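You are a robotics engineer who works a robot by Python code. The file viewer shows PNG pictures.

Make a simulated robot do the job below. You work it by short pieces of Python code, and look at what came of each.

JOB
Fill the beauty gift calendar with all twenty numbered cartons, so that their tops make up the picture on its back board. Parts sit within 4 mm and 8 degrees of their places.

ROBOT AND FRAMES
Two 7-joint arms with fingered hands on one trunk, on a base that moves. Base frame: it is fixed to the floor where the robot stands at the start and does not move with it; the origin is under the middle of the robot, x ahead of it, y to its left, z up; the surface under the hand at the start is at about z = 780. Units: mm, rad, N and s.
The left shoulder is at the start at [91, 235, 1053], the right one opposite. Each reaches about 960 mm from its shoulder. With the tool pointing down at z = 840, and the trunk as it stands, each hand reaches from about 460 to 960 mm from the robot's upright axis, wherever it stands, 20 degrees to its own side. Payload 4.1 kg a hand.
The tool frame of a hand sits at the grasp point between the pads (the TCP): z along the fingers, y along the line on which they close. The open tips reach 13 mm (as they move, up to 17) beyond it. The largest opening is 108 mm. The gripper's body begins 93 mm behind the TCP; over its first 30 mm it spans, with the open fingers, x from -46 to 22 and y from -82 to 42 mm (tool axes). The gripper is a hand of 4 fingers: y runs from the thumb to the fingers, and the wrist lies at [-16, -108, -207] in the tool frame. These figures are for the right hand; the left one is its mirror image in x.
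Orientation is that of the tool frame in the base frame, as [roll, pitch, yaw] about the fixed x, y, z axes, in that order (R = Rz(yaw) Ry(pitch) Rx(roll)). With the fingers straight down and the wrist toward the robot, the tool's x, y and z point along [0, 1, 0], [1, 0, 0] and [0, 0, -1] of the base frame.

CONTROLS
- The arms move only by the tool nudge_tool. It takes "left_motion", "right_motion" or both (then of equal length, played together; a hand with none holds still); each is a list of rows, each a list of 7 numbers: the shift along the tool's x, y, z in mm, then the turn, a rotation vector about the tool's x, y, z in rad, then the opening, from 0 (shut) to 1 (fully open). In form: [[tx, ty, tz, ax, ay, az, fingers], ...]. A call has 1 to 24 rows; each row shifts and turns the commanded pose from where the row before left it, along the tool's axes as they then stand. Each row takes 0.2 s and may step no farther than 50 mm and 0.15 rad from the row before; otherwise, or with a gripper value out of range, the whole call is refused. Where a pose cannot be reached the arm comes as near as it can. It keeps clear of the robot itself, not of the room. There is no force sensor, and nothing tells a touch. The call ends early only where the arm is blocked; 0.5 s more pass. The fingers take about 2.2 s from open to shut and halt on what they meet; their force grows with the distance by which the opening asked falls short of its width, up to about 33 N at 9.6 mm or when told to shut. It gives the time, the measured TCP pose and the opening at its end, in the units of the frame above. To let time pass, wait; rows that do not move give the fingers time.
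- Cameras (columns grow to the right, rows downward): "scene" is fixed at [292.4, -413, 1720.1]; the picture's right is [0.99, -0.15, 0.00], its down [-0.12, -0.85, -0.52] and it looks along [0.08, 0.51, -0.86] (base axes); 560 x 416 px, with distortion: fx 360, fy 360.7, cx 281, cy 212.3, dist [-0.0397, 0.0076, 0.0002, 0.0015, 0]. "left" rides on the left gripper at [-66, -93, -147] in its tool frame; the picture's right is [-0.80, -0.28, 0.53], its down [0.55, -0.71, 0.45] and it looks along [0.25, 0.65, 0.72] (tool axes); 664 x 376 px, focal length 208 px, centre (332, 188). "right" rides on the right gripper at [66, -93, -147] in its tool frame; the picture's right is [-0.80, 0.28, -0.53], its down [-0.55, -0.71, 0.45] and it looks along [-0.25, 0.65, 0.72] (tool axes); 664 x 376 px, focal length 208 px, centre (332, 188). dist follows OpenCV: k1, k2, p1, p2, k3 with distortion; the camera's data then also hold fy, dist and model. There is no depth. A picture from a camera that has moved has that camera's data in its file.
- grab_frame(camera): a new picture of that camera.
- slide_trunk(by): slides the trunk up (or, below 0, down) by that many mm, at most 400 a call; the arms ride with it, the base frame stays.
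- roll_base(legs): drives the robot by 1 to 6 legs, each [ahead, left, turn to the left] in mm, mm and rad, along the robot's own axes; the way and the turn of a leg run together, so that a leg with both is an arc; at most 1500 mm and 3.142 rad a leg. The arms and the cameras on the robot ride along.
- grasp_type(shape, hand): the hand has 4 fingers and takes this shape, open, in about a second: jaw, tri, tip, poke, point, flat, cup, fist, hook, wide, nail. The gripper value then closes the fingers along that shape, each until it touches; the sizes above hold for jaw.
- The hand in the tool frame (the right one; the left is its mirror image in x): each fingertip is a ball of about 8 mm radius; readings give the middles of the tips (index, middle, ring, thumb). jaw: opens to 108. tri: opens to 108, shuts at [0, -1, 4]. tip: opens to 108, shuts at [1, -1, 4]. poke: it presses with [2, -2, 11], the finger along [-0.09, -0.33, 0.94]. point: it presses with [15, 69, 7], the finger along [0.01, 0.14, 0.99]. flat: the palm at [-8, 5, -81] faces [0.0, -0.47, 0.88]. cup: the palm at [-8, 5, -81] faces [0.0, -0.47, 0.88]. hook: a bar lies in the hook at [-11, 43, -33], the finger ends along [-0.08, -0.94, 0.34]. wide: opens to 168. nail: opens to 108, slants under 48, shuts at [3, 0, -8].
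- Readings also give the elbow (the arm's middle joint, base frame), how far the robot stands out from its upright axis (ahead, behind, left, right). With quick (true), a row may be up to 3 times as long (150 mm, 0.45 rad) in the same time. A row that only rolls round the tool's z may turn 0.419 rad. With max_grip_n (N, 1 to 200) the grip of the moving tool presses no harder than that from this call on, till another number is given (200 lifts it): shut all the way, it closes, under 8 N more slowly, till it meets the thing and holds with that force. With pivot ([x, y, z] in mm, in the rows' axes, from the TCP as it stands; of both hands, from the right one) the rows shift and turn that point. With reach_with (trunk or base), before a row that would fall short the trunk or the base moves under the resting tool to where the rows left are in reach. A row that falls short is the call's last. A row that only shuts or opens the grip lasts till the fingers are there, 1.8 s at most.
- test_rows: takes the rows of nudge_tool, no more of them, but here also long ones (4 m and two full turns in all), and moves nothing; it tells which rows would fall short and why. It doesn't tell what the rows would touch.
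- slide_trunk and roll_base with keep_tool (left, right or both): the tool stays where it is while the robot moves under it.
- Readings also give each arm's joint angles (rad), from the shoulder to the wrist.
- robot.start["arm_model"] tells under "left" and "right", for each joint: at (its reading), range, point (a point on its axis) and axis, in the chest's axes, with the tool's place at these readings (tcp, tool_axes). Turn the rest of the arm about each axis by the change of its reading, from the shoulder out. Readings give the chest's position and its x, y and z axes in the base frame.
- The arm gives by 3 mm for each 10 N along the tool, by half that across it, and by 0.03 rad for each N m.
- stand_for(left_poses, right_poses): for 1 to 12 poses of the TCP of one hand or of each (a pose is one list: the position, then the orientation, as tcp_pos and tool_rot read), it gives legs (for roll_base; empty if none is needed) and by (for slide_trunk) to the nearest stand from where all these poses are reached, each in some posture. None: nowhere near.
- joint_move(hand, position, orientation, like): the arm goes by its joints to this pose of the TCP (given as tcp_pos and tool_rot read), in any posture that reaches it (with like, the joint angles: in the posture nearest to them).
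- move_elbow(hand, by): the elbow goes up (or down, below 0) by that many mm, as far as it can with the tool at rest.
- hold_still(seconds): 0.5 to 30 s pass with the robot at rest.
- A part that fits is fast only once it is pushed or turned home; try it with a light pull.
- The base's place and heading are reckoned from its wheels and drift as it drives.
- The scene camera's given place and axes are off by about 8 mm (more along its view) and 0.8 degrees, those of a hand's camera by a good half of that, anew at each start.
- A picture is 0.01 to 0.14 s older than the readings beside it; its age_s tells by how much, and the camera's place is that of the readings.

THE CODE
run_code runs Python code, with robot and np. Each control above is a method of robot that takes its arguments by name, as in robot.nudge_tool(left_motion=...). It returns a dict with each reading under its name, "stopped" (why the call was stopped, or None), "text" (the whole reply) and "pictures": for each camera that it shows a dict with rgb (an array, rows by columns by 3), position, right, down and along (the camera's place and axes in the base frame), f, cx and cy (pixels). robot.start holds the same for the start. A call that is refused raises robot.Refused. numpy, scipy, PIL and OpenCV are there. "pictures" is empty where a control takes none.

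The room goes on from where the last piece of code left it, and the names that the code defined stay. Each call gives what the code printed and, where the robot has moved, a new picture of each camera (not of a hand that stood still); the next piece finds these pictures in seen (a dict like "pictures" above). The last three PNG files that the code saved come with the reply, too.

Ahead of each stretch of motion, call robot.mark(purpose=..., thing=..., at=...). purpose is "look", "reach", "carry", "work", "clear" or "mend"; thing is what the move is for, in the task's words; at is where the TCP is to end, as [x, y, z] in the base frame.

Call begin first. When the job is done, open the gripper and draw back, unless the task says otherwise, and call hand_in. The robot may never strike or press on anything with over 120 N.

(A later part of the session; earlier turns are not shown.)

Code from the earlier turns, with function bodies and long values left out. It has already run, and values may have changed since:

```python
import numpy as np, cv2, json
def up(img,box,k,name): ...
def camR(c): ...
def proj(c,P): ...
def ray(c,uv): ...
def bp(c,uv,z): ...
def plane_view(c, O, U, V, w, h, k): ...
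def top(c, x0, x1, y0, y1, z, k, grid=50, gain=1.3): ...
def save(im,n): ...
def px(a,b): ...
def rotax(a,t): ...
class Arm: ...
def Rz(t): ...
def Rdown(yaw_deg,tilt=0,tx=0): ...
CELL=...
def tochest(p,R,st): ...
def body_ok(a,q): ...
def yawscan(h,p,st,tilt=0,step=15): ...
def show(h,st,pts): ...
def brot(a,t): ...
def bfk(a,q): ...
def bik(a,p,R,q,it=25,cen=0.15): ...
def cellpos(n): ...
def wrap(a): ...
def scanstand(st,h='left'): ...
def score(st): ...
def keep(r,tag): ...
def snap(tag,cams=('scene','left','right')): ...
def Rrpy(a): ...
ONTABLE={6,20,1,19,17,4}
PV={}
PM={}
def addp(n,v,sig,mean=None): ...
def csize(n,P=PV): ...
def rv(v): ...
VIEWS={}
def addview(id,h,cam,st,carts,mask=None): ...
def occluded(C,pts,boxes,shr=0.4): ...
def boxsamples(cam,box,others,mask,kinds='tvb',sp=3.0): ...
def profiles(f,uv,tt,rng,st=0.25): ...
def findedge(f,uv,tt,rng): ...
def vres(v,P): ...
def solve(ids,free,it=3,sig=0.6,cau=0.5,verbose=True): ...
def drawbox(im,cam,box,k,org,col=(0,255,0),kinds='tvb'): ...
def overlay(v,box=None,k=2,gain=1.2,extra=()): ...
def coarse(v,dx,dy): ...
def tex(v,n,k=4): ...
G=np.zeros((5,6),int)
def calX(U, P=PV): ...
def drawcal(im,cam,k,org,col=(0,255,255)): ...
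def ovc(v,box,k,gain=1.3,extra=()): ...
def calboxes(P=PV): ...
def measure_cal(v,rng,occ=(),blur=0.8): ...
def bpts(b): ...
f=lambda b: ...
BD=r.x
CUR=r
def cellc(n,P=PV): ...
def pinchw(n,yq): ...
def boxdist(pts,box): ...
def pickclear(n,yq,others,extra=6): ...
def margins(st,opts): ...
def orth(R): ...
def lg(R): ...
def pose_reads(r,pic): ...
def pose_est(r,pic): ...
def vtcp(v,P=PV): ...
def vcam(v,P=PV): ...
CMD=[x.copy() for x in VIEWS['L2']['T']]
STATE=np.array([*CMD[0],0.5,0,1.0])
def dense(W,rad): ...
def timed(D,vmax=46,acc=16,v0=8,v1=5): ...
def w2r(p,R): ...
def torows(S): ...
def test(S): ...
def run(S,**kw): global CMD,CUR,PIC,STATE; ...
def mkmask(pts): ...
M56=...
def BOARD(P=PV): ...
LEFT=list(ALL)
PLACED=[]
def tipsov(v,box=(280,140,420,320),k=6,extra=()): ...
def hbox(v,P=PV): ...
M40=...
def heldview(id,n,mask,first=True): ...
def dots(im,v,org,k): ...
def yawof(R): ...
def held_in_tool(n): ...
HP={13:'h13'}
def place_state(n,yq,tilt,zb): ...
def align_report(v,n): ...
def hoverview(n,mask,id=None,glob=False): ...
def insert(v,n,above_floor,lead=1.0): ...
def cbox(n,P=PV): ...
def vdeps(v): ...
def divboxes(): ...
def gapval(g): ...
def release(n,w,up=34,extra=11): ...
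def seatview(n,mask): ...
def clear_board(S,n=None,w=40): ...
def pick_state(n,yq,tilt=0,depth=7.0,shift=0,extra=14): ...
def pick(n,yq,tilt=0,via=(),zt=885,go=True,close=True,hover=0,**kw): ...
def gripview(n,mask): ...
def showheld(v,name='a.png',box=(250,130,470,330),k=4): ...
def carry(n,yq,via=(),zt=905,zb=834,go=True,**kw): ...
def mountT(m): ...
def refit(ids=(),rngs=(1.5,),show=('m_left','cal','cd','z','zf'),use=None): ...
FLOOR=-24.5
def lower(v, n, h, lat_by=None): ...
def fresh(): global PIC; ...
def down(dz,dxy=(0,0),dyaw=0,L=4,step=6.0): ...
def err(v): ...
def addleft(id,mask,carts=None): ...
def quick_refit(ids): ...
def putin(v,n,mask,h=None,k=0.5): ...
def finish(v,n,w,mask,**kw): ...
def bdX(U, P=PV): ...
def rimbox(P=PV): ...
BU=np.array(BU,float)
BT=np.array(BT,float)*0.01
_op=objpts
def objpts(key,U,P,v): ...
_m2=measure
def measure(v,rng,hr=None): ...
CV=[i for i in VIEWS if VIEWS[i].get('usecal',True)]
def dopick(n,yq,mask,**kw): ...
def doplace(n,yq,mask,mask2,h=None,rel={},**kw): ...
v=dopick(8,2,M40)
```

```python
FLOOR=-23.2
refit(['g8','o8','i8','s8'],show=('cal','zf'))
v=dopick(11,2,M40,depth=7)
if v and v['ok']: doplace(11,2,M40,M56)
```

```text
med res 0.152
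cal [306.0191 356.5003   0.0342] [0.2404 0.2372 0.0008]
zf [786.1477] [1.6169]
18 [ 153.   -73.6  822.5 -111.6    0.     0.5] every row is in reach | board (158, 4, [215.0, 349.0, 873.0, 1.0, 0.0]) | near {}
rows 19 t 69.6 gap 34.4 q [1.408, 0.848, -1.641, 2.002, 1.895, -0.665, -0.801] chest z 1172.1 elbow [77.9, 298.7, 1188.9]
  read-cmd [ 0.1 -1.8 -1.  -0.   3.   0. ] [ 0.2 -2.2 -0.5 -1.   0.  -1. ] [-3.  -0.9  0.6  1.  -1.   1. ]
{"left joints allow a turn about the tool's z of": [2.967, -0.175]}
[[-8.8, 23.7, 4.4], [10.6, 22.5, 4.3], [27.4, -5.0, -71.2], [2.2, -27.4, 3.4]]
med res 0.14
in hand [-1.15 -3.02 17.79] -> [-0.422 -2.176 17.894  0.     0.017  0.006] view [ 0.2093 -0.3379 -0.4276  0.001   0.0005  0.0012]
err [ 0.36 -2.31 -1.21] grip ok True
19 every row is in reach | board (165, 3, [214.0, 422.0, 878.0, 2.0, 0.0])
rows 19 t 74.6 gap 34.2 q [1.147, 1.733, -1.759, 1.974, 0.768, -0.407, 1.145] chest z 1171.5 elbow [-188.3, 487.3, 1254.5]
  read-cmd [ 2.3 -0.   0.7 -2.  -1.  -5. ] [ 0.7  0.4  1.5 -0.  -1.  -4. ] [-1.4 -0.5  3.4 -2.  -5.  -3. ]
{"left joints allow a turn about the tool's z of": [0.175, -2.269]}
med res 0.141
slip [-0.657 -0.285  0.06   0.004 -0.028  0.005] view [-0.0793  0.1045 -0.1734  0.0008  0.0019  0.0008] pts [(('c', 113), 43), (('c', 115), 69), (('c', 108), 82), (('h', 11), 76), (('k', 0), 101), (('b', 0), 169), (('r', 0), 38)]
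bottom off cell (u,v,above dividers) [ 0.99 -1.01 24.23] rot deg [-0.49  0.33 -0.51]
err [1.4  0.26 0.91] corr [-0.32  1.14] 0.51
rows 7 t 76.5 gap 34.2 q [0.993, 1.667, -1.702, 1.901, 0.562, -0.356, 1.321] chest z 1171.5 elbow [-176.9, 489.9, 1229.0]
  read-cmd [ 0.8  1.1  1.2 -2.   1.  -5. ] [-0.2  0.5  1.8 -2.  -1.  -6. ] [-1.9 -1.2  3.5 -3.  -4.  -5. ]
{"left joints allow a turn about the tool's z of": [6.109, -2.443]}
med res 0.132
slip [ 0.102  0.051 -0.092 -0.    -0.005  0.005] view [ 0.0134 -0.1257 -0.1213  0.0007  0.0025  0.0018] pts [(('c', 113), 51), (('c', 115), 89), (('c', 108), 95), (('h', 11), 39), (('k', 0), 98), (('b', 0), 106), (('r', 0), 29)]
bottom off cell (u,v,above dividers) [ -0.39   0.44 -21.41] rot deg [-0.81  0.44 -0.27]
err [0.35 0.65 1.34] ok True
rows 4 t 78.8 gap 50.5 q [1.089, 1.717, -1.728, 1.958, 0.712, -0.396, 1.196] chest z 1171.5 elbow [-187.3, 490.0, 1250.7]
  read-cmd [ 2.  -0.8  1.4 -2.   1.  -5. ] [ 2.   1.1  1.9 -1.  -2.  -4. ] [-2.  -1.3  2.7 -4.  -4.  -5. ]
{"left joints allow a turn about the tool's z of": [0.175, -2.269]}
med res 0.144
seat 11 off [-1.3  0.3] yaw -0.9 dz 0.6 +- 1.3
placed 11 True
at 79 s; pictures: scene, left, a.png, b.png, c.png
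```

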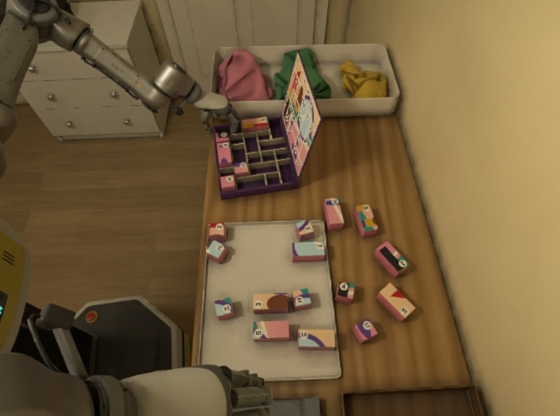

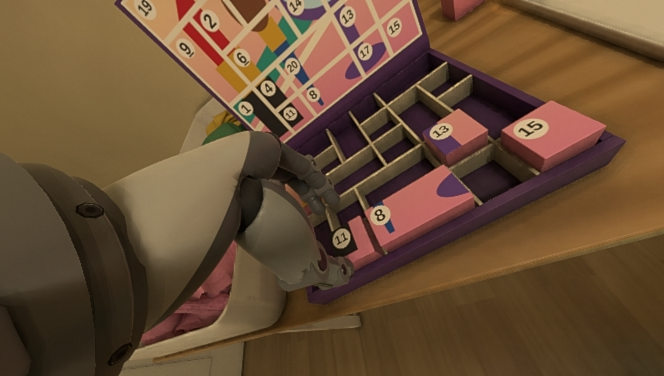

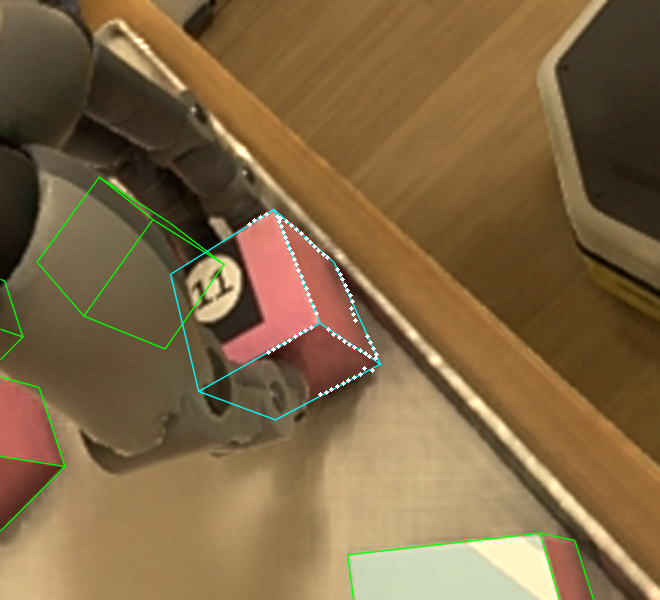

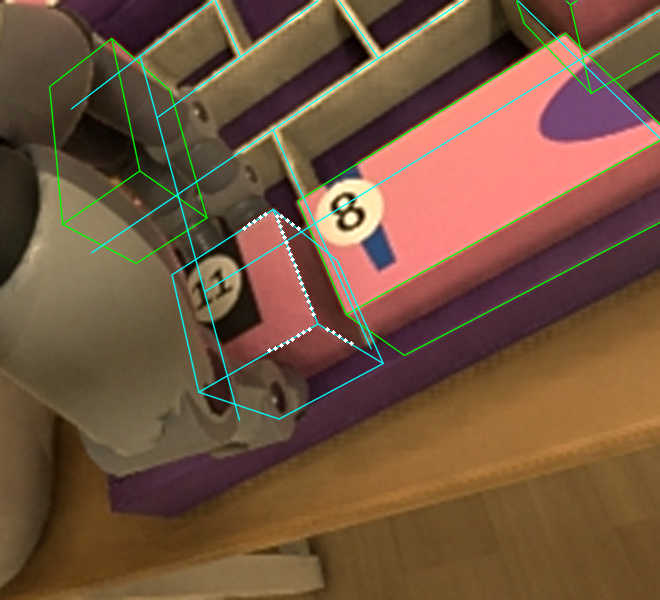

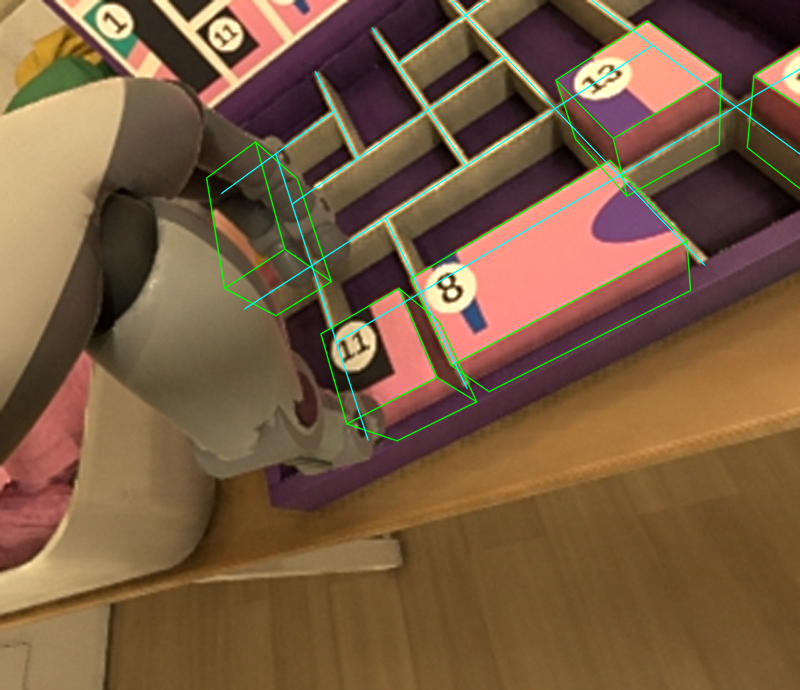

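```python
refit(['g11','o11','i11','s11'],show=('cal','zf'))
v=dopick(7,-88,M40,depth=7)
if v and v['ok']: doplace(7,-88,M40,M56,via=[(355,110)])
```

```text
med res 0.147
cal [305.9234 356.3991   0.0342] [0.2141 0.2106 0.0007]
zf [786.1941] [1.6077]
16 [417.5 -15.9 822.6 -96.2   0.    0.5] every row is in reach | board (53, 14, [395.0, 32.0, 885.0, -86.0, 0.0]) | near {16: 5}
rows 17 t 84.1 gap 34.6 q [1.347, 0.408, -1.262, 0.625, 2.117, -1.236, -1.391] chest z 1179.4 elbow [120.9, 154.1, 1129.2]
  read-cmd [ 3.  -1.7 -0.1  2.  -2.  -2. ] [ 3.8 -2.  -0.   4.  -2.  -3. ] [ 1.2 -2.1  3.4  4.  -6.  -2. ]
{"left joints allow a turn about the tool's z of": [0.0, -0.698]}
[[-9.4, 24.0, 4.1], [9.2, 24.7, 3.7], [26.7, -7.4, -67.8], [2.7, -26.9, 2.9]]
med res 0.181
in hand [-3.66 -2.28 19.57] -> [-3.956 -1.834 19.605  0.014  0.026 -0.006] view [ 0.022   0.1108  0.6023 -0.0003 -0.0013  0.0017]
err [ 3.44 -1.73  0.55] grip ok True
12 every row is in reach | board (42, 14, [375.0, 71.0, 905.0, -94.0, 0.0])
rows 12 t 87.0 gap 34.6 q [1.206, 1.093, -1.271, 1.1, 2.269, -1.283, -1.466] chest z 1177.9 elbow [12.4, 387.7, 1174.6]
  read-cmd [ 1.8  0.1 -1.9  4.  -2.  -6. ] [ 2.3  0.9 -3.3  3.  -1.  -6. ] [-1.6  0.8  1.2  3.  -5.  -5. ]
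{"left joints allow a turn about the tool's z of": [0.698, -0.873]}
med res 0.225
slip [-0.543 -0.425 -0.199  0.009 -0.024  0.006] view [-0.5459 -0.1599  0.9649  0.0005  0.0005  0.0013] pts [(('c', 113), 47), (('c', 115), 42), (('c', 108), 153), (('c', 111), 40), (('h', 7), 127), (('k', 0), 58), (('b', 0), 27), (('r', 0), 13)]
bottom off cell (u,v,above dividers) [ 0.5   1.11 21.81] rot deg [ 1.31 -0.01 -0.64]
err [ 1.5   0.32 -1.62] corr [ 0.28 -0.81] 0.64
rows 7 t 88.9 gap 34.3 q [1.157, 1.047, -1.286, 1.054, 2.267, -1.232, -1.506] chest z 1177.6 elbow [19.5, 380.1, 1151.0]
  read-cmd [-0.8  0.  -1.7  4.  -1.  -2. ] [ 0.7  0.6 -1.5  3.  -1.  -3. ] [-2.6 -0.1  1.8  3.  -4.  -0. ]
{"left joints allow a turn about the tool's z of": [0.524, -0.873]}
med res 0.28
slip [-0.111 -0.114 -0.012 -0.005  0.001  0.   ] view [ 0.0579 -0.9256  1.1861  0.0009  0.0007  0.0011] pts [(('c', 113), 54), (('c', 115), 50), (('c', 108), 173), (('c', 111), 15), (('h', 7), 71), (('k', 0), 44), (('b', 0), 13), (('r', 0), 13)]
bottom off cell (u,v,above dividers) [ -0.91  -0.67 -21.97] rot deg [ 1.05 -0.    0.19]
err [-0.01 -0.61 -0.39] ok True
rows 4 t 91.2 gap 49.7 q [1.211, 1.091, -1.306, 1.107, 2.286, -1.248, -1.464] chest z 1176.4 elbow [15.5, 387.7, 1177.1]
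  read-cmd [ 1.9 -1.3 -0.1  4.  -1.  -2. ] [ 1.8 -2.9 -0.4  4.  -1.  -2. ] [-1.6 -0.4  2.4  5.  -5.  -2. ]
{"left joints allow a turn about the tool's z of": [0.698, -0.873]}
med res 0.25
seat 7 off [-0.2 -0.7] yaw -0.6 dz 0.7 +- 0.9
placed 7 True
at 91 s; pictures: scene, left, a.png, b.png, c.png
```

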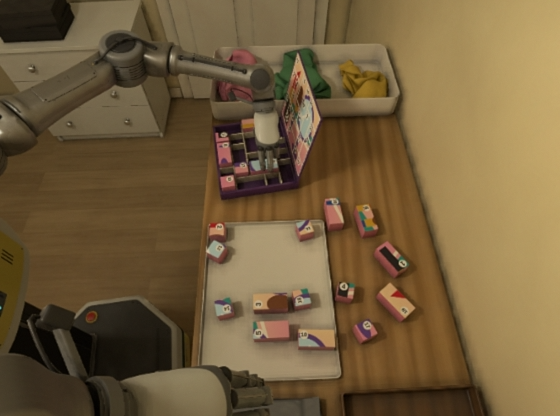

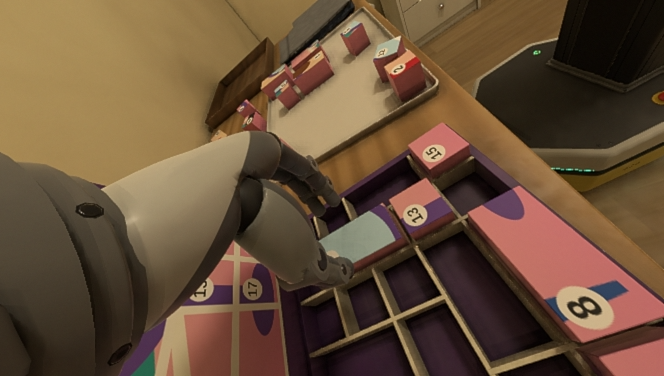

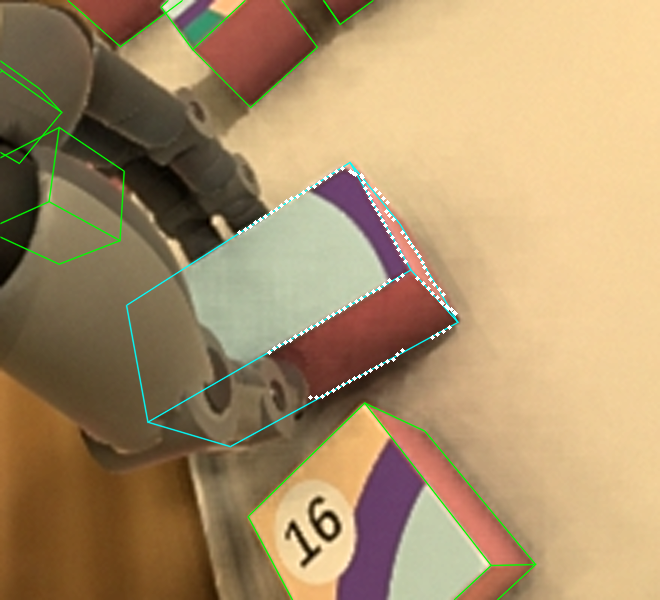

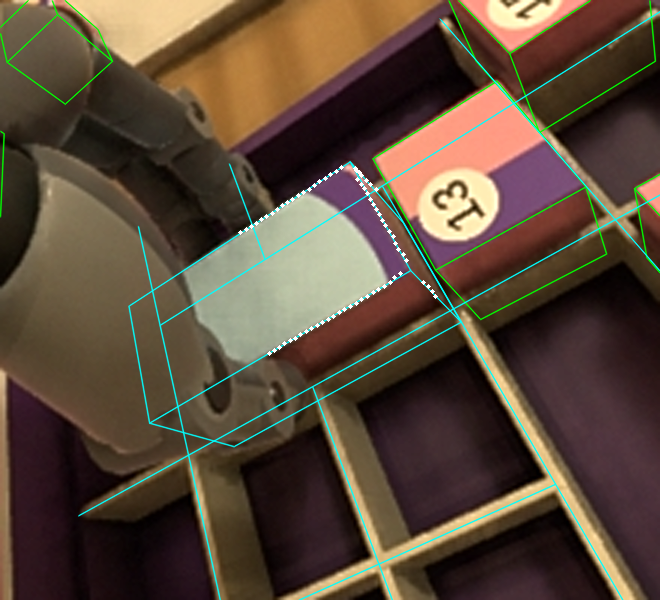

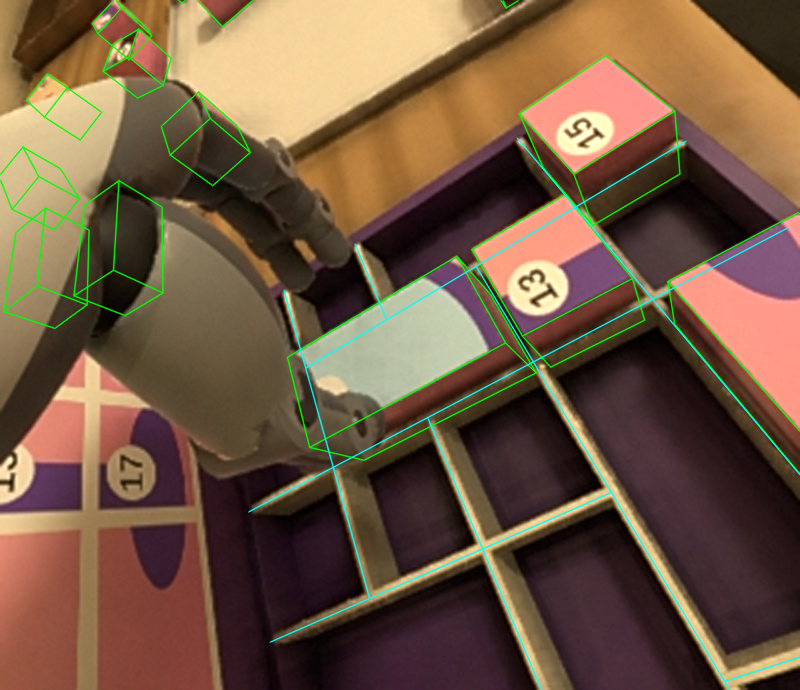

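```python
refit(['g7','o7','i7','s7'],show=('m_left','cal','zf'))
print(bp(vcam(VIEWS['s7']),[[410,41],[480,8],[395,30]],0).round())
v=dopick(3,92,M40,tilt=-12,depth=8,via=[(320,120)])
```

```text
med res 0.152
m_left [ 0.4055  0.9399 -1.0538  0.0005  0.0029 -0.0055] [0.8575 0.7276 1.1499 0.0004 0.0004 0.0005]
cal [305.8804 356.4157   0.0339] [0.1681 0.1642 0.0006]
zf [785.9664] [1.6033]
[[ -405. -1398.     0.]
 [ -812. -1176.     0.]
 [ -424. -1707.     0.]]
14 [ 297.3 -143.9  821.6  -96.2  -12.     0.5] every row is in reach | board (68, 9, [334.0, 278.0, 876.0, -88.0, -0.0]) | near {}
rows 15 t 95.3 gap 37.2 q [1.368, 0.463, -1.405, 1.171, 2.161, -1.028, -0.899] chest z 1178.7 elbow [119.9, 170.5, 1137.4]
  read-cmd [  3.3  -3.7   6.7 -25.   -5.    5. ] [  5.4  -4.3   7.1 -25.   -5.    4. ] [  1.9  -1.8   8.6 -23.   -8.    4. ]
{"left joints allow a turn about the tool's z of": [0.524, -0.698]}
[[-8.7, 25.6, 4.7], [8.4, 23.2, 3.8], [26.5, -8.2, -59.8], [3.0, -30.5, 3.4]]
med res 0.146
in hand [-0.37 -4.87 24.48] -> [-0.511 -4.457 23.941  0.007  0.003  0.014] view [-0.2614  0.2827 -0.7841  0.     -0.0003 -0.0005]
err [ 4.08 -3.74  6.12] grip ok True
at 95 s; pictures: scene, left, a.png
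```

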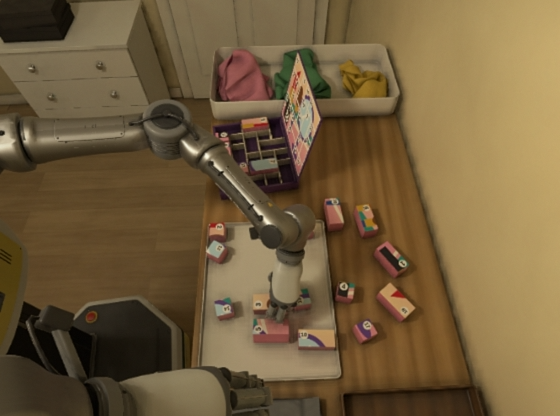

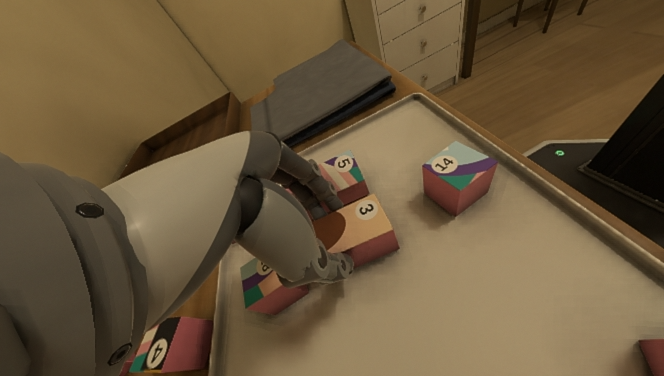

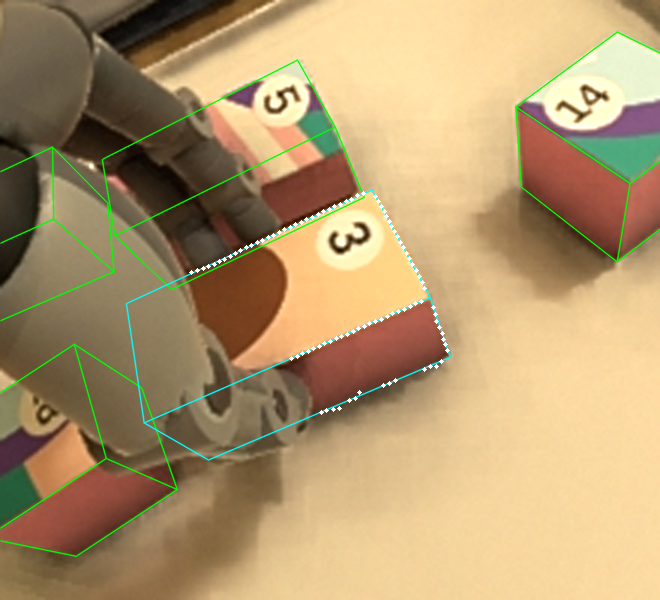

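```python
fresh()
v['r']=CUR
im=tipsov(v,(270,150,420,300),7,[hbox(v)]); save(im,'a.png')
up(np.clip(PIC['rgb']*1.7,0,255).astype(np.uint8),(270,150,420,300),7,'b.png')
sc=robot.grab_frame(camera='scene')['pictures']['scene']; up(np.clip(sc['rgb']*1.4,0,255).astype(np.uint8),(235,270,325,355),10,'c.png')
p,R=vtcp(v)
for t in CUR['left_fingertips']:
    X=p+R@t; print(X.round(1),[(k,round(boxdist(X,cbox(k))[0],1)) for k in(3,5,18)])
print(CUR['text'])
```

```text
cam moved [0. 0. 0.] ages 0.05 0.05
[ 289.3 -172.1  825.4] [(3, np.float64(10.2)), (5, np.float64(20.3)), (18, np.float64(68.3))]
[ 306.4 -171.6  822.8] [(3, np.float64(7.8)), (5, np.float64(22.7)), (18, np.float64(51.3))]
[ 340.1 -142.1  880.8] [(3, np.float64(55.1)), (5, np.float64(78.3)), (18, np.float64(57.3))]
[ 306.8 -117.6  823. ] [(3, np.float64(6.3)), (5, np.float64(76.4)), (18, np.float64(49.0))]
clock: 95.3
left_tcp_pos: [300.6, -147.6, 828.3]
left_tool_rot: [3.117, 0.202, -0.107]
left_finger_gap: 37.2
left_shape: tri
left_fingertips: [[-8.7, 25.6, 4.7], [8.4, 23.2, 3.8], [26.5, -8.2, -59.8], [3.0, -30.5, 3.4]]
left_joint angles: [1.368, 0.463, -1.405, 1.171, 2.161, -1.028, -0.899]
left_elbow: [119.9, 170.5, 1137.4]
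right_tcp_pos: [200.2, -379.7, 1232.2]
right_tool_rot: [-3.142, 0.0, 1.58]
right_finger_gap: 107.5
right_shape: jaw
right_fingertips: [[8.5, 61.0, 3.8], [-9.4, 61.8, 4.1], [-27.9, 62.6, -1.0], [-7.2, -61.3, 2.6]]
right_joint angles: [1.37, 1.309, -0.546, 1.873, -1.717, 1.77, -2.327]
right_elbow: [-30.9, -656.7, 1272.7]
left joints allow a turn about the tool's z of: [0.524, -0.698]
trunk travel left (down, up): [-685.0, 255.0]
robot x, y, heading: [-347.7, -117.2, 0.01]
stands out: [773.0, 289.0, 360.0, 622.0]
chest position: [-341.2, -119.0, 1178.7]
chest axes: [[1.0, 0.0093, -0.003], [-0.0093, 1.0, 0.0005], [0.003, -0.0005, 1.0]]
at 95 s; pictures: a.png, b.png, c.png
```

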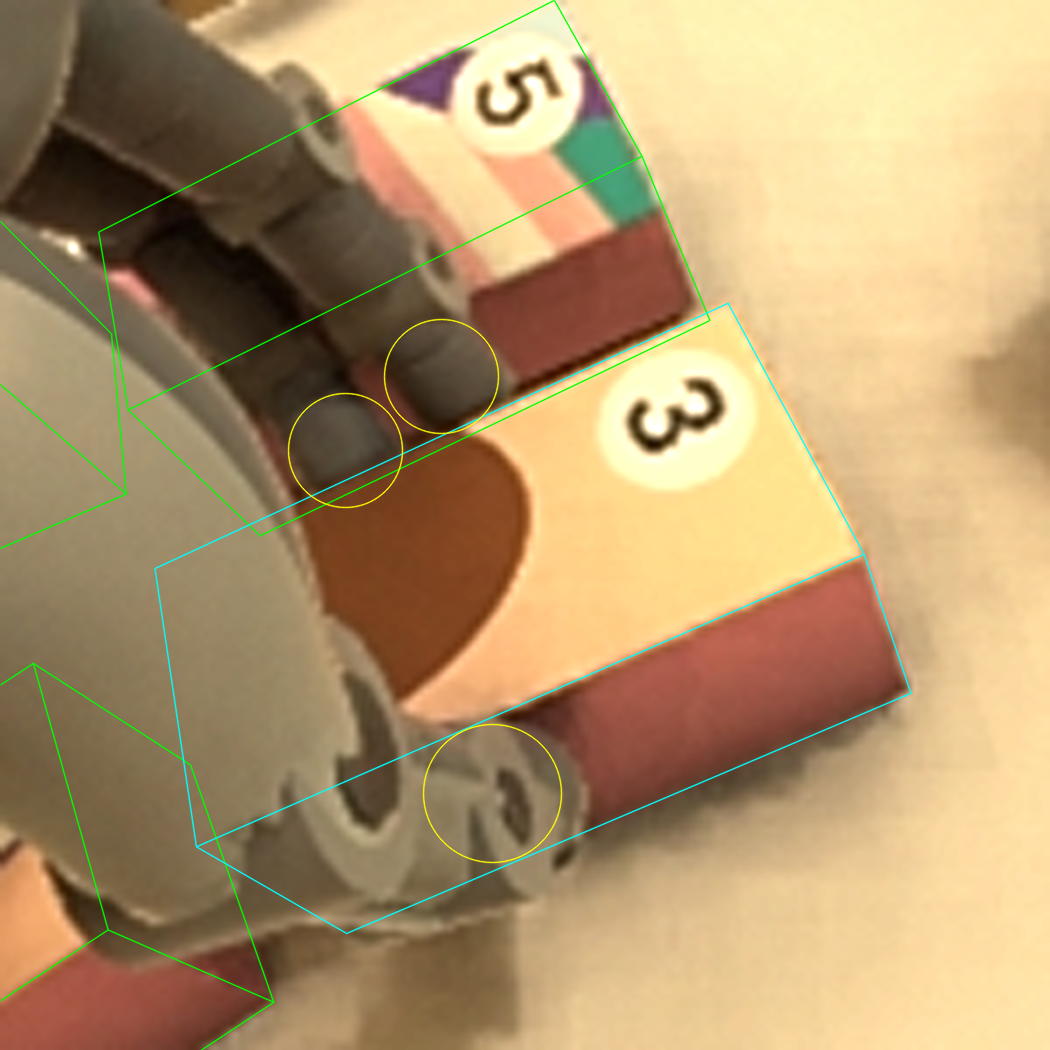

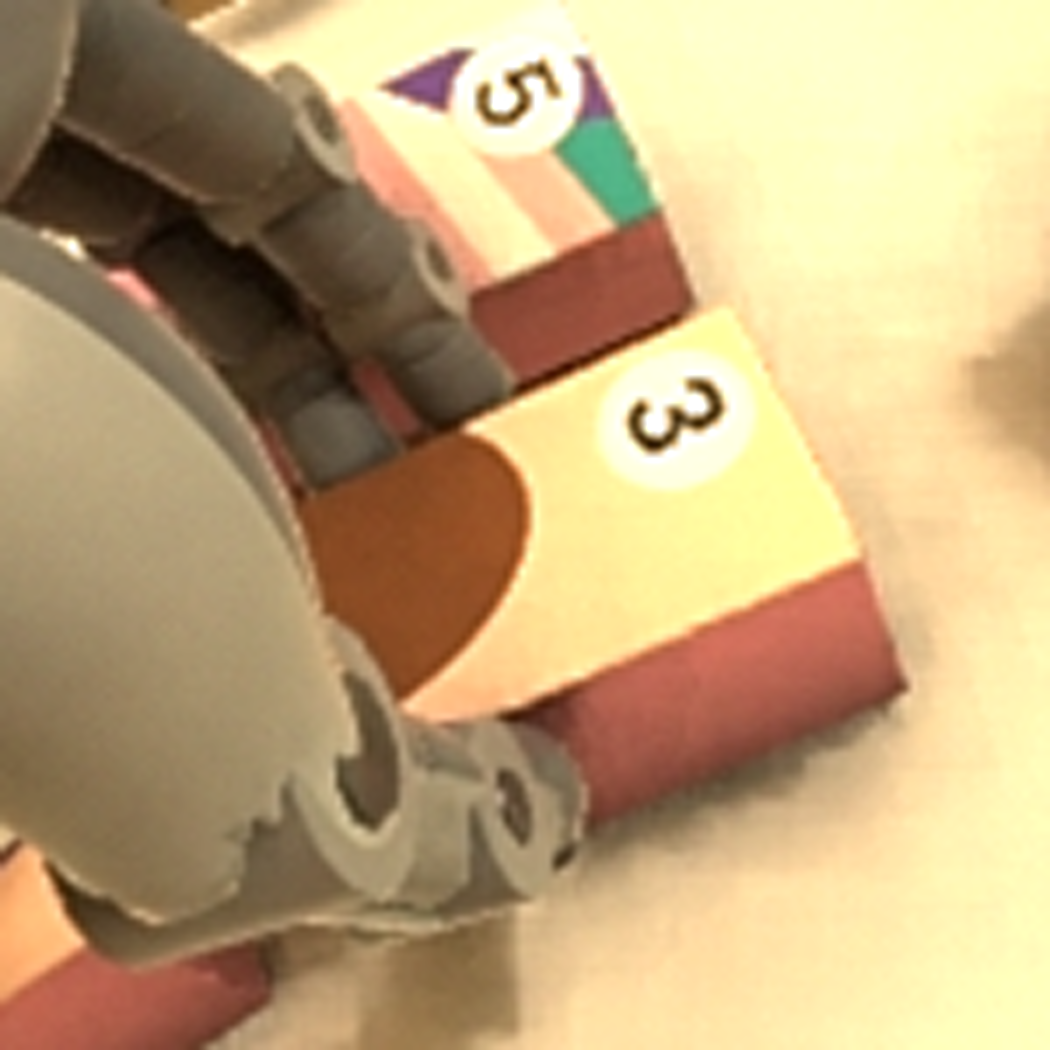

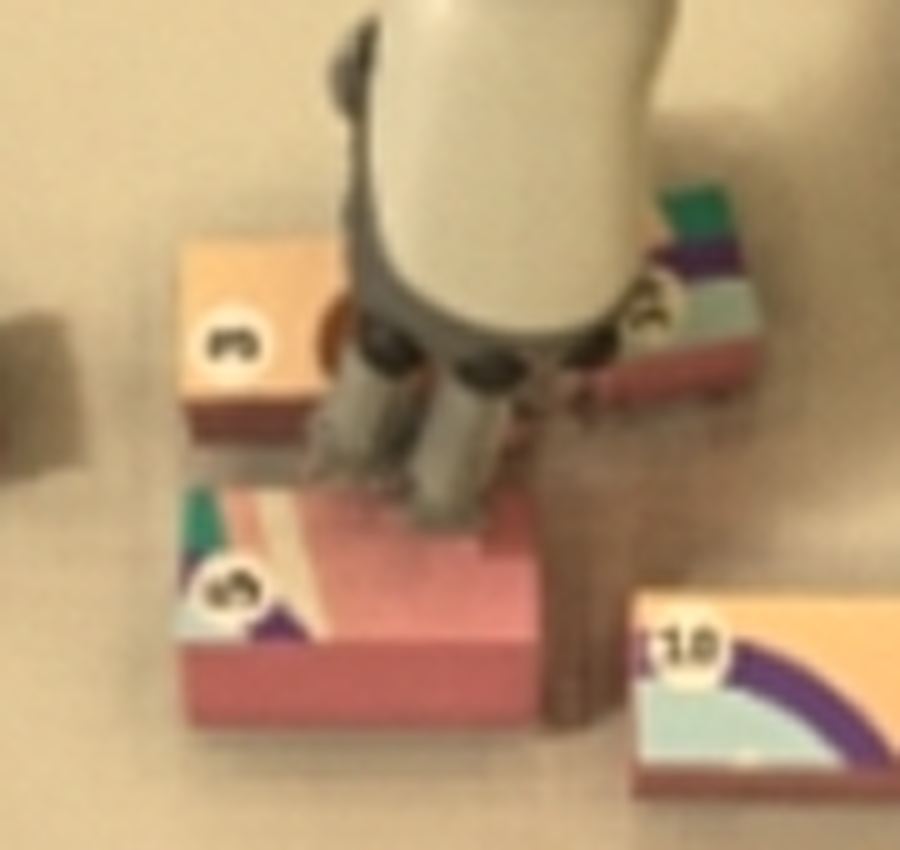

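```python
del VIEWS['g3']; LEFT.append(3); del HP[3]
a=STATE.copy(); S=[]
for dz,o in((3,0.40),(7,0.45),(11,0.48),(18,0.5),(28,0.5),(38,0.5)):
    x=a.copy(); x[2]+=dz; x[5]=o; S.append(x)
robot.mark(purpose='mend',thing='carton 5, touched by a finger',at=[float(t) for t in S[-1][:3]])
run(S)
v=addleft('m3',M56,[n for n in LEFT+PLACED if n not in(3,5)])
for rng in(3,2): measure(v,rng); solve(['m3'],['v_m3'],it=2,cau=rng/3)
v['carts']=LEFT+PLACED; print(err(v)); save(ovc(v,(230,100,480,340),4,1.5),'a.png')
```

```text
rows 6 t 97.6 gap 53.8 q [1.421, 0.501, -1.419, 1.237, 2.176, -1.04, -0.841] chest z 1180.7 elbow [119.4, 178.7, 1164.3]
  read-cmd [-0.3 -1.6 -0.5  1.   0.  -1. ] [ 0.2 -0.8 -1.5  1.  -0.  -2. ] [-1.8 -0.1  2.6  1.  -3.  -1. ]
{"left joints allow a turn about the tool's z of": [0.698, -0.698]}
med res 0.465
med res 0.144
[ 1.48502546 -1.66360534 -0.29989494]
at 98 s; pictures: scene, left, a.png
```

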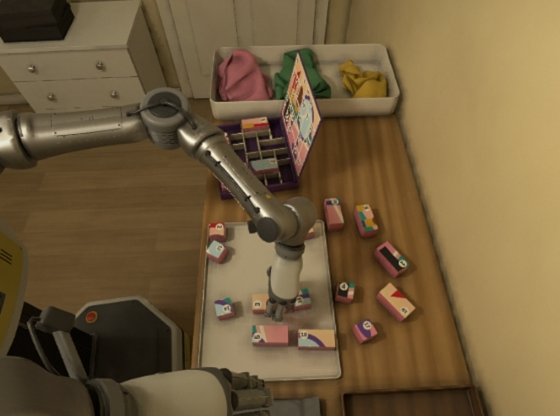

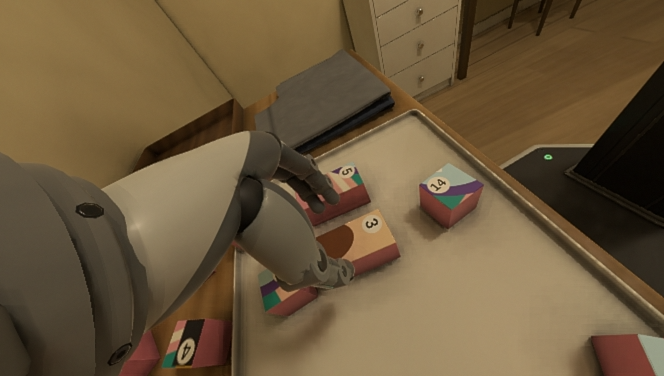

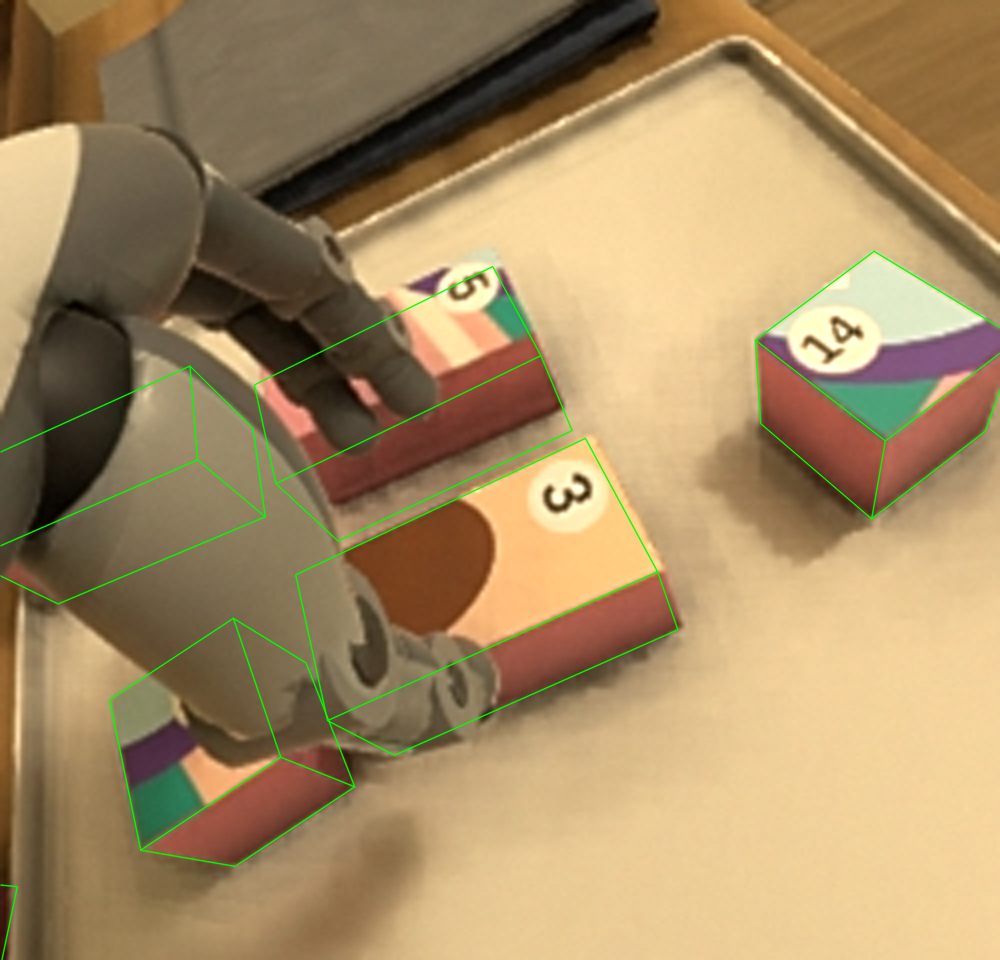

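```python
def moved(n,keep_ids):
    o=n+40 if 'c%d'%(n+40) not in PV else n+60; CELL[o]=CELL[n]
    if n in ONTABLE: ONTABLE.add(o)
    addp('c%d'%o,PV['c%d'%n],[50,50,.5])
    for i,w in VIEWS.items():
        if i in keep_ids or n not in w['carts']: continue
        w['carts']=[o if k==n else k for k in w['carts']]; w['M']=[((('c',o),)+m[1:]) if m[0]==('c',n) else m for m in w['M']]
moved(3,['m3']); moved(5,['m3'])
sc=robot.grab_frame(camera='scene')['pictures']['scene']; mk=np.zeros((416,560),bool); mk[:322,265:305]=True
vs=addview('S2','scene',sc,None,[3,5,10,14],mk); vs['usecal']=False
PV['c5'][:2]+=[-2,-12]
for rng in(4,3,2,1.5):
    measure(v,rng); measure(vs,rng); solve(['m3','S2'],['v_m3','c3','c5'],it=2,cau=rng/3)
for n in(3,43,5,45): print(n,PV['c%d'%n].round(3))
def fingerpts(g):
    y=g/2+8; d=y-25
    P=[]
    for x,ex in((-9,0),(9,4)): P+=[[x,y,4,7.5],[x,y+6+ex/2,0.5,8],[x,y+12+ex,-3.5,8.5],[x,y+19+ex,-13,9],[x,y+25+ex,-24,9.5]]
    P+=[[3,-y,3.5,8],[4,-y-7,-10,9.5],[6,-y-12,-30,13]]
    return np.array(P,float)
def fingerclear(x,others,g):
    F=fingerpts(g); X=x[:3]+F[:,:3]@Rdown(x[3],x[4]).T
    out={k:round(float((boxdist(X,cbox(k))-F[:,3]).min()),1) for k in others}
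    return {k:d for k,d in out.items() if d<7}
e=pick_state(3,92,-12,8,extra=12); print(fingerclear(e,[5,45,18,10],52))
for n,yq,tl in((2,2,0),(14,2,0),(12,2,0),(12,-88,0),(20,2,0),(16,92,-20),(16,-88,15),(4,-88,0),(5,2,0),(10,-88,15),(18,2,0),(6,2,0),(1,92,0),(19,92,-18),(17,-88,0)):
    print(n,yq,fingerclear(pick_state(n,yq,tl,7.5),[k for k in LEFT if k!=n],pinchw(n,yq)+14))
save(ovc(v,(230,100,480,340),3,1.5),'a.png')
```

```text
med res 0.178
med res 0.13
med res 0.127
med res 0.127
3 [ 294.754 -142.968    3.024]
43 [ 296.609 -142.779    3.034]
5 [ 285.624 -222.414    2.989]
45 [ 289.045 -212.438    3.033]
{5: -1.8, 45: -8.5}
2 2 {}
14 2 {}
12 2 {}
12 -88 {2: 3.2}
20 2 {6: 3.2}
16 92 {}
16 -88 {}
4 -88 {}
5 2 {10: -1.7}
10 -88 {5: -1.3}
18 2 {3: -8.5}
6 2 {}
1 92 {}
19 92 {}
17 -88 {}
at 98 s; pictures: a.png
```

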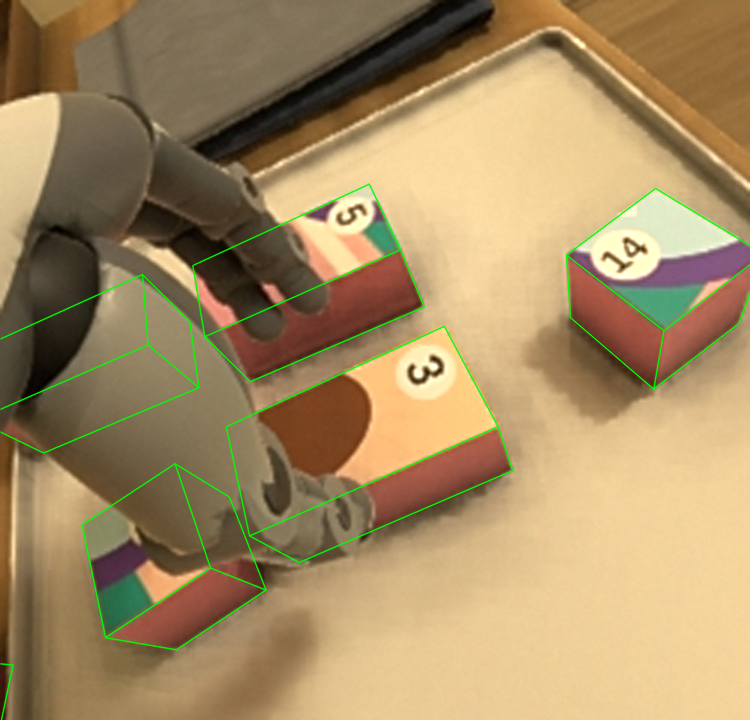

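```python
e=pick_state(3,92,-12,7.5,extra=11.5); e[:3]+=-3*Rdown(e[3],0)[:,1]; print(fingerclear(e,[5,18,10,3],51)); ee=err(v); e[:2]-=ee[:2]*0.8
m=e.copy(); m[2]+=20
S=timed(dense([STATE,m,e],5),vmax=12,v1=4); print(test(S))
robot.mark(purpose='reach',thing='carton 3',at=[float(t) for t in e[:3]])
run(S); rd=pose_est(CUR,PIC); dz=rd[0][2]-CMD[0][2]; dr=np.linalg.norm(lg(rd[1]@CMD[1].T)); print(dz,dr)
if dz<2.5 and dr<0.012:
    run([[*STATE[:5],0.0]],max_grip_n=10); print(CUR['left_fingertips'])
    v=gripview(3,M40); print('err',err(v).round(2)); showheld(v,k=3)
```

```text
{5: 0.5, 3: 4.2}
every row is in reach
rows 4 t 98.9 gap 50.3 q [1.384, 0.48, -1.447, 1.211, 2.175, -1.014, -0.888] chest z 1177.2 elbow [118.0, 175.6, 1139.4]
  read-cmd [-1.  -0.6 -1.1  3.   1.   2. ] [-0.8 -1.5 -0.8  1.   1.  -2. ] [-4.5 -1.2  2.9  1.  -1.   0. ]
{"left joints allow a turn about the tool's z of": [0.524, -0.524]}
-0.9334301395211924 0.002236034640079299
rows 1 t 100.0 gap 35.8 q [1.382, 0.478, -1.447, 1.208, 2.175, -1.016, -0.89] chest z 1177.2 elbow [118.0, 175.6, 1139.4]
  read-cmd [ 0.4 -0.8 -0.8  3.   1.   2. ] [-1.1 -2.8 -1.2  2.   0.  -1. ] [-4.8 -1.2  1.4  2.   1.  -1. ]
{"left joints allow a turn about the tool's z of": [0.524, -0.524]}
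[[-9.5, 23.4, 5.1], [8.9, 24.5, 3.0], [27.2, -7.6, -61.9], [1.8, -28.0, 2.4]]
med res 0.136
in hand [ 4.03  1.64 16.84] -> [ 4.336 -0.666 17.847 -0.015  0.014  0.024] view [ 0.2311  0.1803 -0.1607 -0.0003 -0.0007  0.0006]
err [-0.12 -1.58 -1.14]
at 100 s; pictures: scene, left, a.png
```

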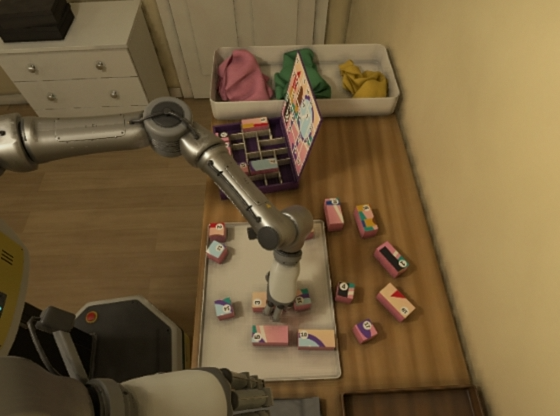

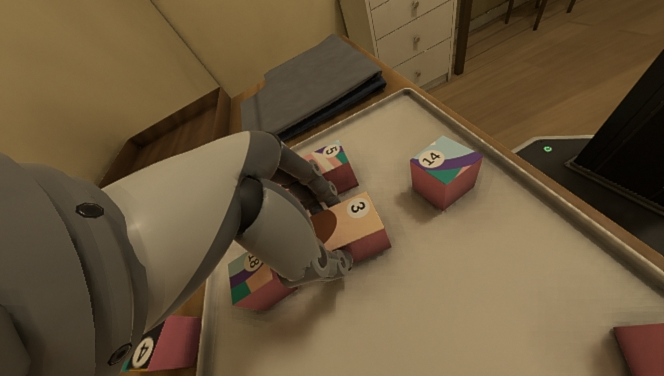

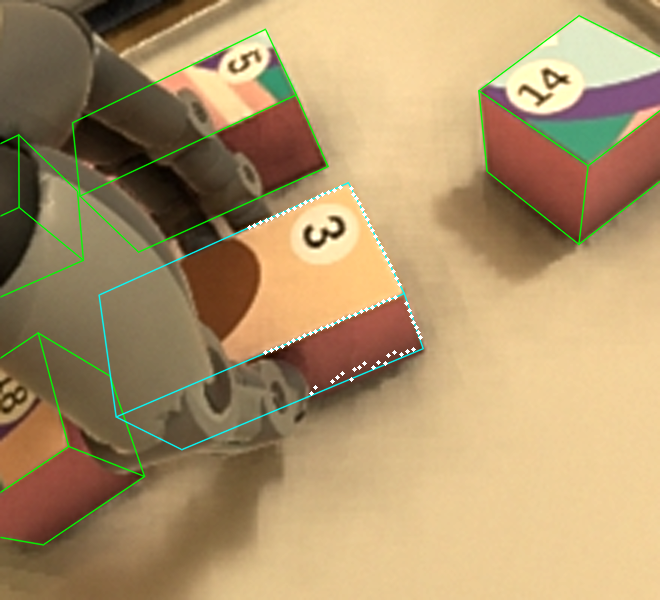

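```python
if carry(3,92) is True:
    v=hoverview(3,M40); align_report(v,3); print(err(v)); showheld(v,box=(150,60,560,376),k=2.5)
    sc=CUR['pictures'].get('scene') or robot.grab_frame(camera='scene')['pictures']['scene']; up(np.clip(sc['rgb']*1.3,0,255).astype(np.uint8),(200,40,340,200),5,'c.png')
    e=STATE.copy(); e[2]-=47; print(clear_board([e],3))
```

```text
28 every row is in reach | board (7, 'carton', [375.0, 382.0, 874.0, 93.0, -12.0])
rows 28 t 107.4 gap 34.6 q [1.33, 1.115, -1.693, 1.525, 1.04, -1.421, 2.539] chest z 1175.2 elbow [16.2, 384.0, 1199.2]
  read-cmd [ 0.9 -1.7  1.5  3.  -5.  -4. ] [-1.6  0.4  1.1  3.  -5.  -4. ] [-2.3 -1.   4.6  4.  -8.  -4. ]
{"left joints allow a turn about the tool's z of": [3.142, -1.222]}
med res 0.15
slip [-0.37  -0.774 -0.227  0.027 -0.004 -0.   ] view [-0.1105 -0.1508 -0.2322 -0.0004  0.0025 -0.0003] pts [(('c', 113), 9), (('c', 108), 63), (('c', 111), 14), (('c', 107), 49), (('h', 3), 87), (('k', 0), 33), (('b', 0), 109)]
bottom off cell (u,v,above dividers) [ 0.04 -2.04 24.42] rot deg [-0.15  0.39 -0.59]
[-0.48102247 -0.79820583  1.05707099]
(6, 'carton', [375.0, 382.0, 827.0, 93.0, -12.0])
at 107 s; pictures: scene, left, a.png, c.png
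```

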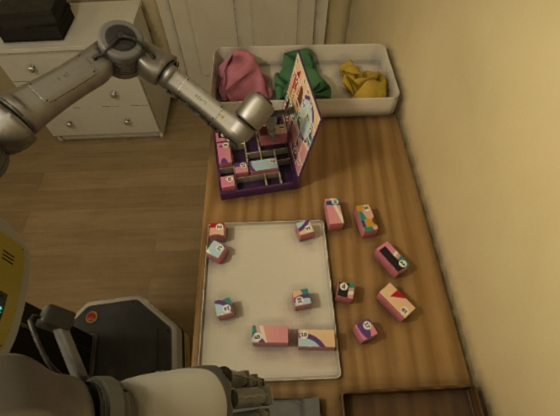

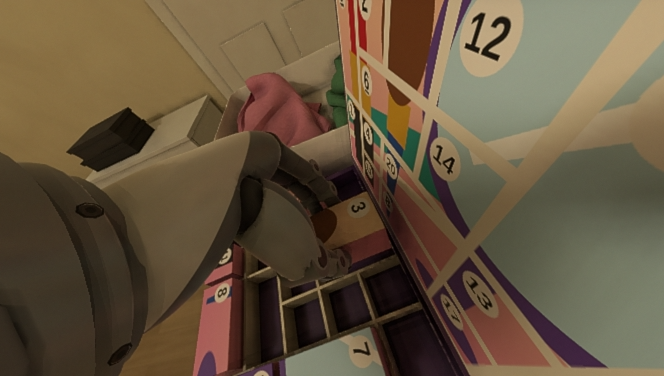

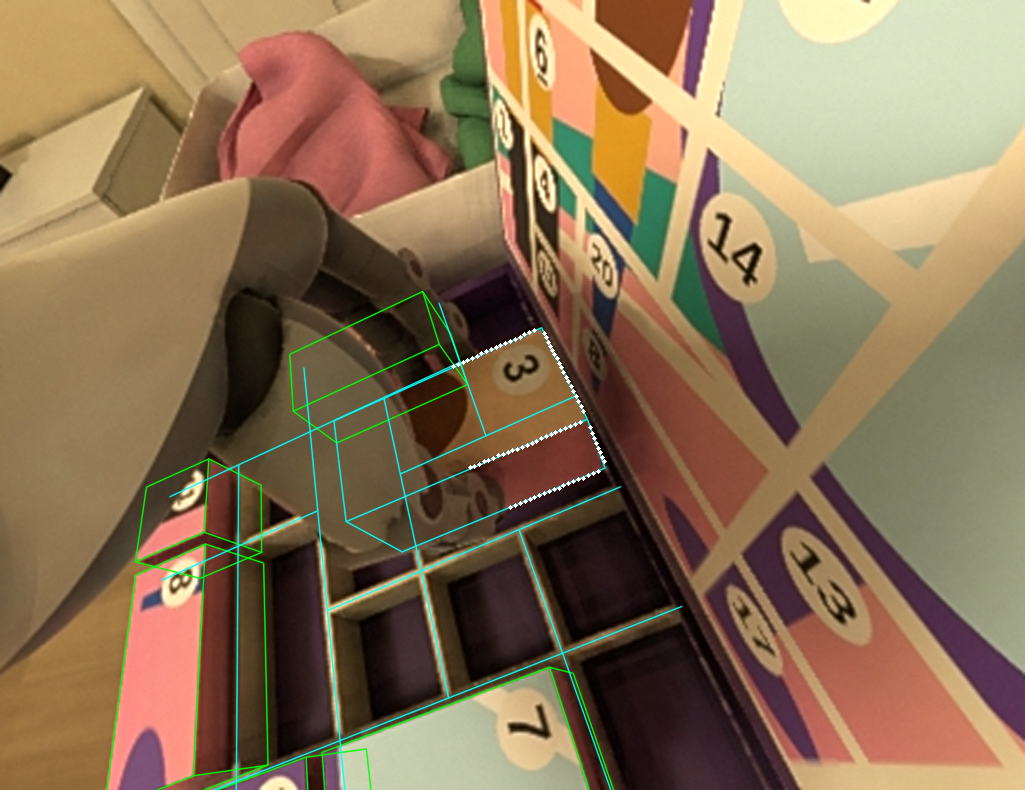

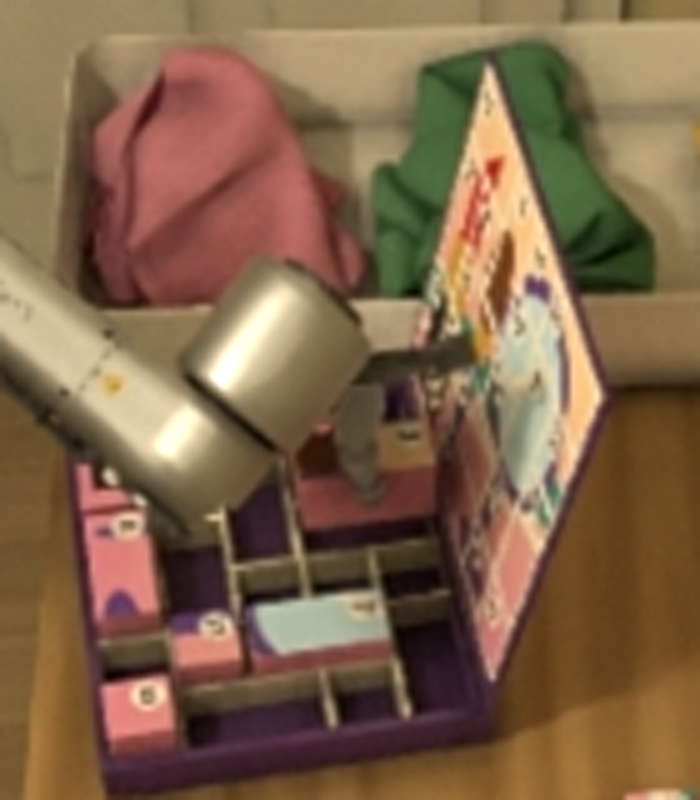

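```python
cp=vcam(v)['position']; print('cam in scene',proj(vcam(VIEWS['S']),[cp,cp+[20,0,0]]).round(1),'to board',boxdist(cp,BOARD()),boxdist(cp-[0,0,47],BOARD()))
v2=putin(v,3,M40,h=FLOOR+1.2)
if v2: print(finish(v2,3,40,M56))
```

```text
cam in scene [[289.6 111.9]
 [297.1 111.1]] to board [57.10608693] [47.18069744]
bottom off cell (u,v,above dividers) [ 0.04 -2.04 24.42] rot deg [-0.15  0.39 -0.59]
err [-0.51 -0.78  1.06] corr [-0.33  1.64] 0.59
rows 7 t 109.3 gap 34.3 q [1.269, 1.066, -1.714, 1.466, 1.007, -1.365, 2.576] chest z 1174.1 elbow [27.3, 378.0, 1170.0]
  read-cmd [-0.9 -1.3 -0.3  5.  -5.  -8. ] [-1.4  0.  -0.4  5.  -5.  -5. ] [-3.1  0.1  3.4  3.  -8.  -6. ]
{"left joints allow a turn about the tool's z of": [3.142, -1.047]}
med res 0.15
slip [-0.671  0.1   -0.08  -0.001  0.002  0.009] view [-0.3926  0.1858  0.7231 -0.0013  0.0017 -0.0005] pts [(('c', 113), 1), (('c', 108), 40), (('c', 107), 55), (('h', 3), 66), (('k', 0), 29), (('b', 0), 88), (('r', 0), 1)]
bottom off cell (u,v,above dividers) [ -0.67   0.2  -21.92] rot deg [ 0.09  0.44 -0.62]
err [-1.5  -0.47  0.39] ok True
rows 4 t 111.6 gap 51.3 q [1.309, 1.101, -1.691, 1.504, 1.031, -1.41, 2.548] chest z 1173.9 elbow [17.5, 383.6, 1189.5]
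  read-cmd [-0.2 -0.1 -0.4  3.  -5.  -6. ] [-0.4  0.9 -0.9  4.  -4.  -5. ] [-2.   0.1  2.9  3.  -9.  -5. ]
{"left joints allow a turn about the tool's z of": [3.142, -1.222]}
med res 0.133
seat 3 off [-1.3 -1.1] yaw 0.5 dz 1.0 +- 1.1
True
at 112 s; pictures: scene, left, b.png, c.png
```

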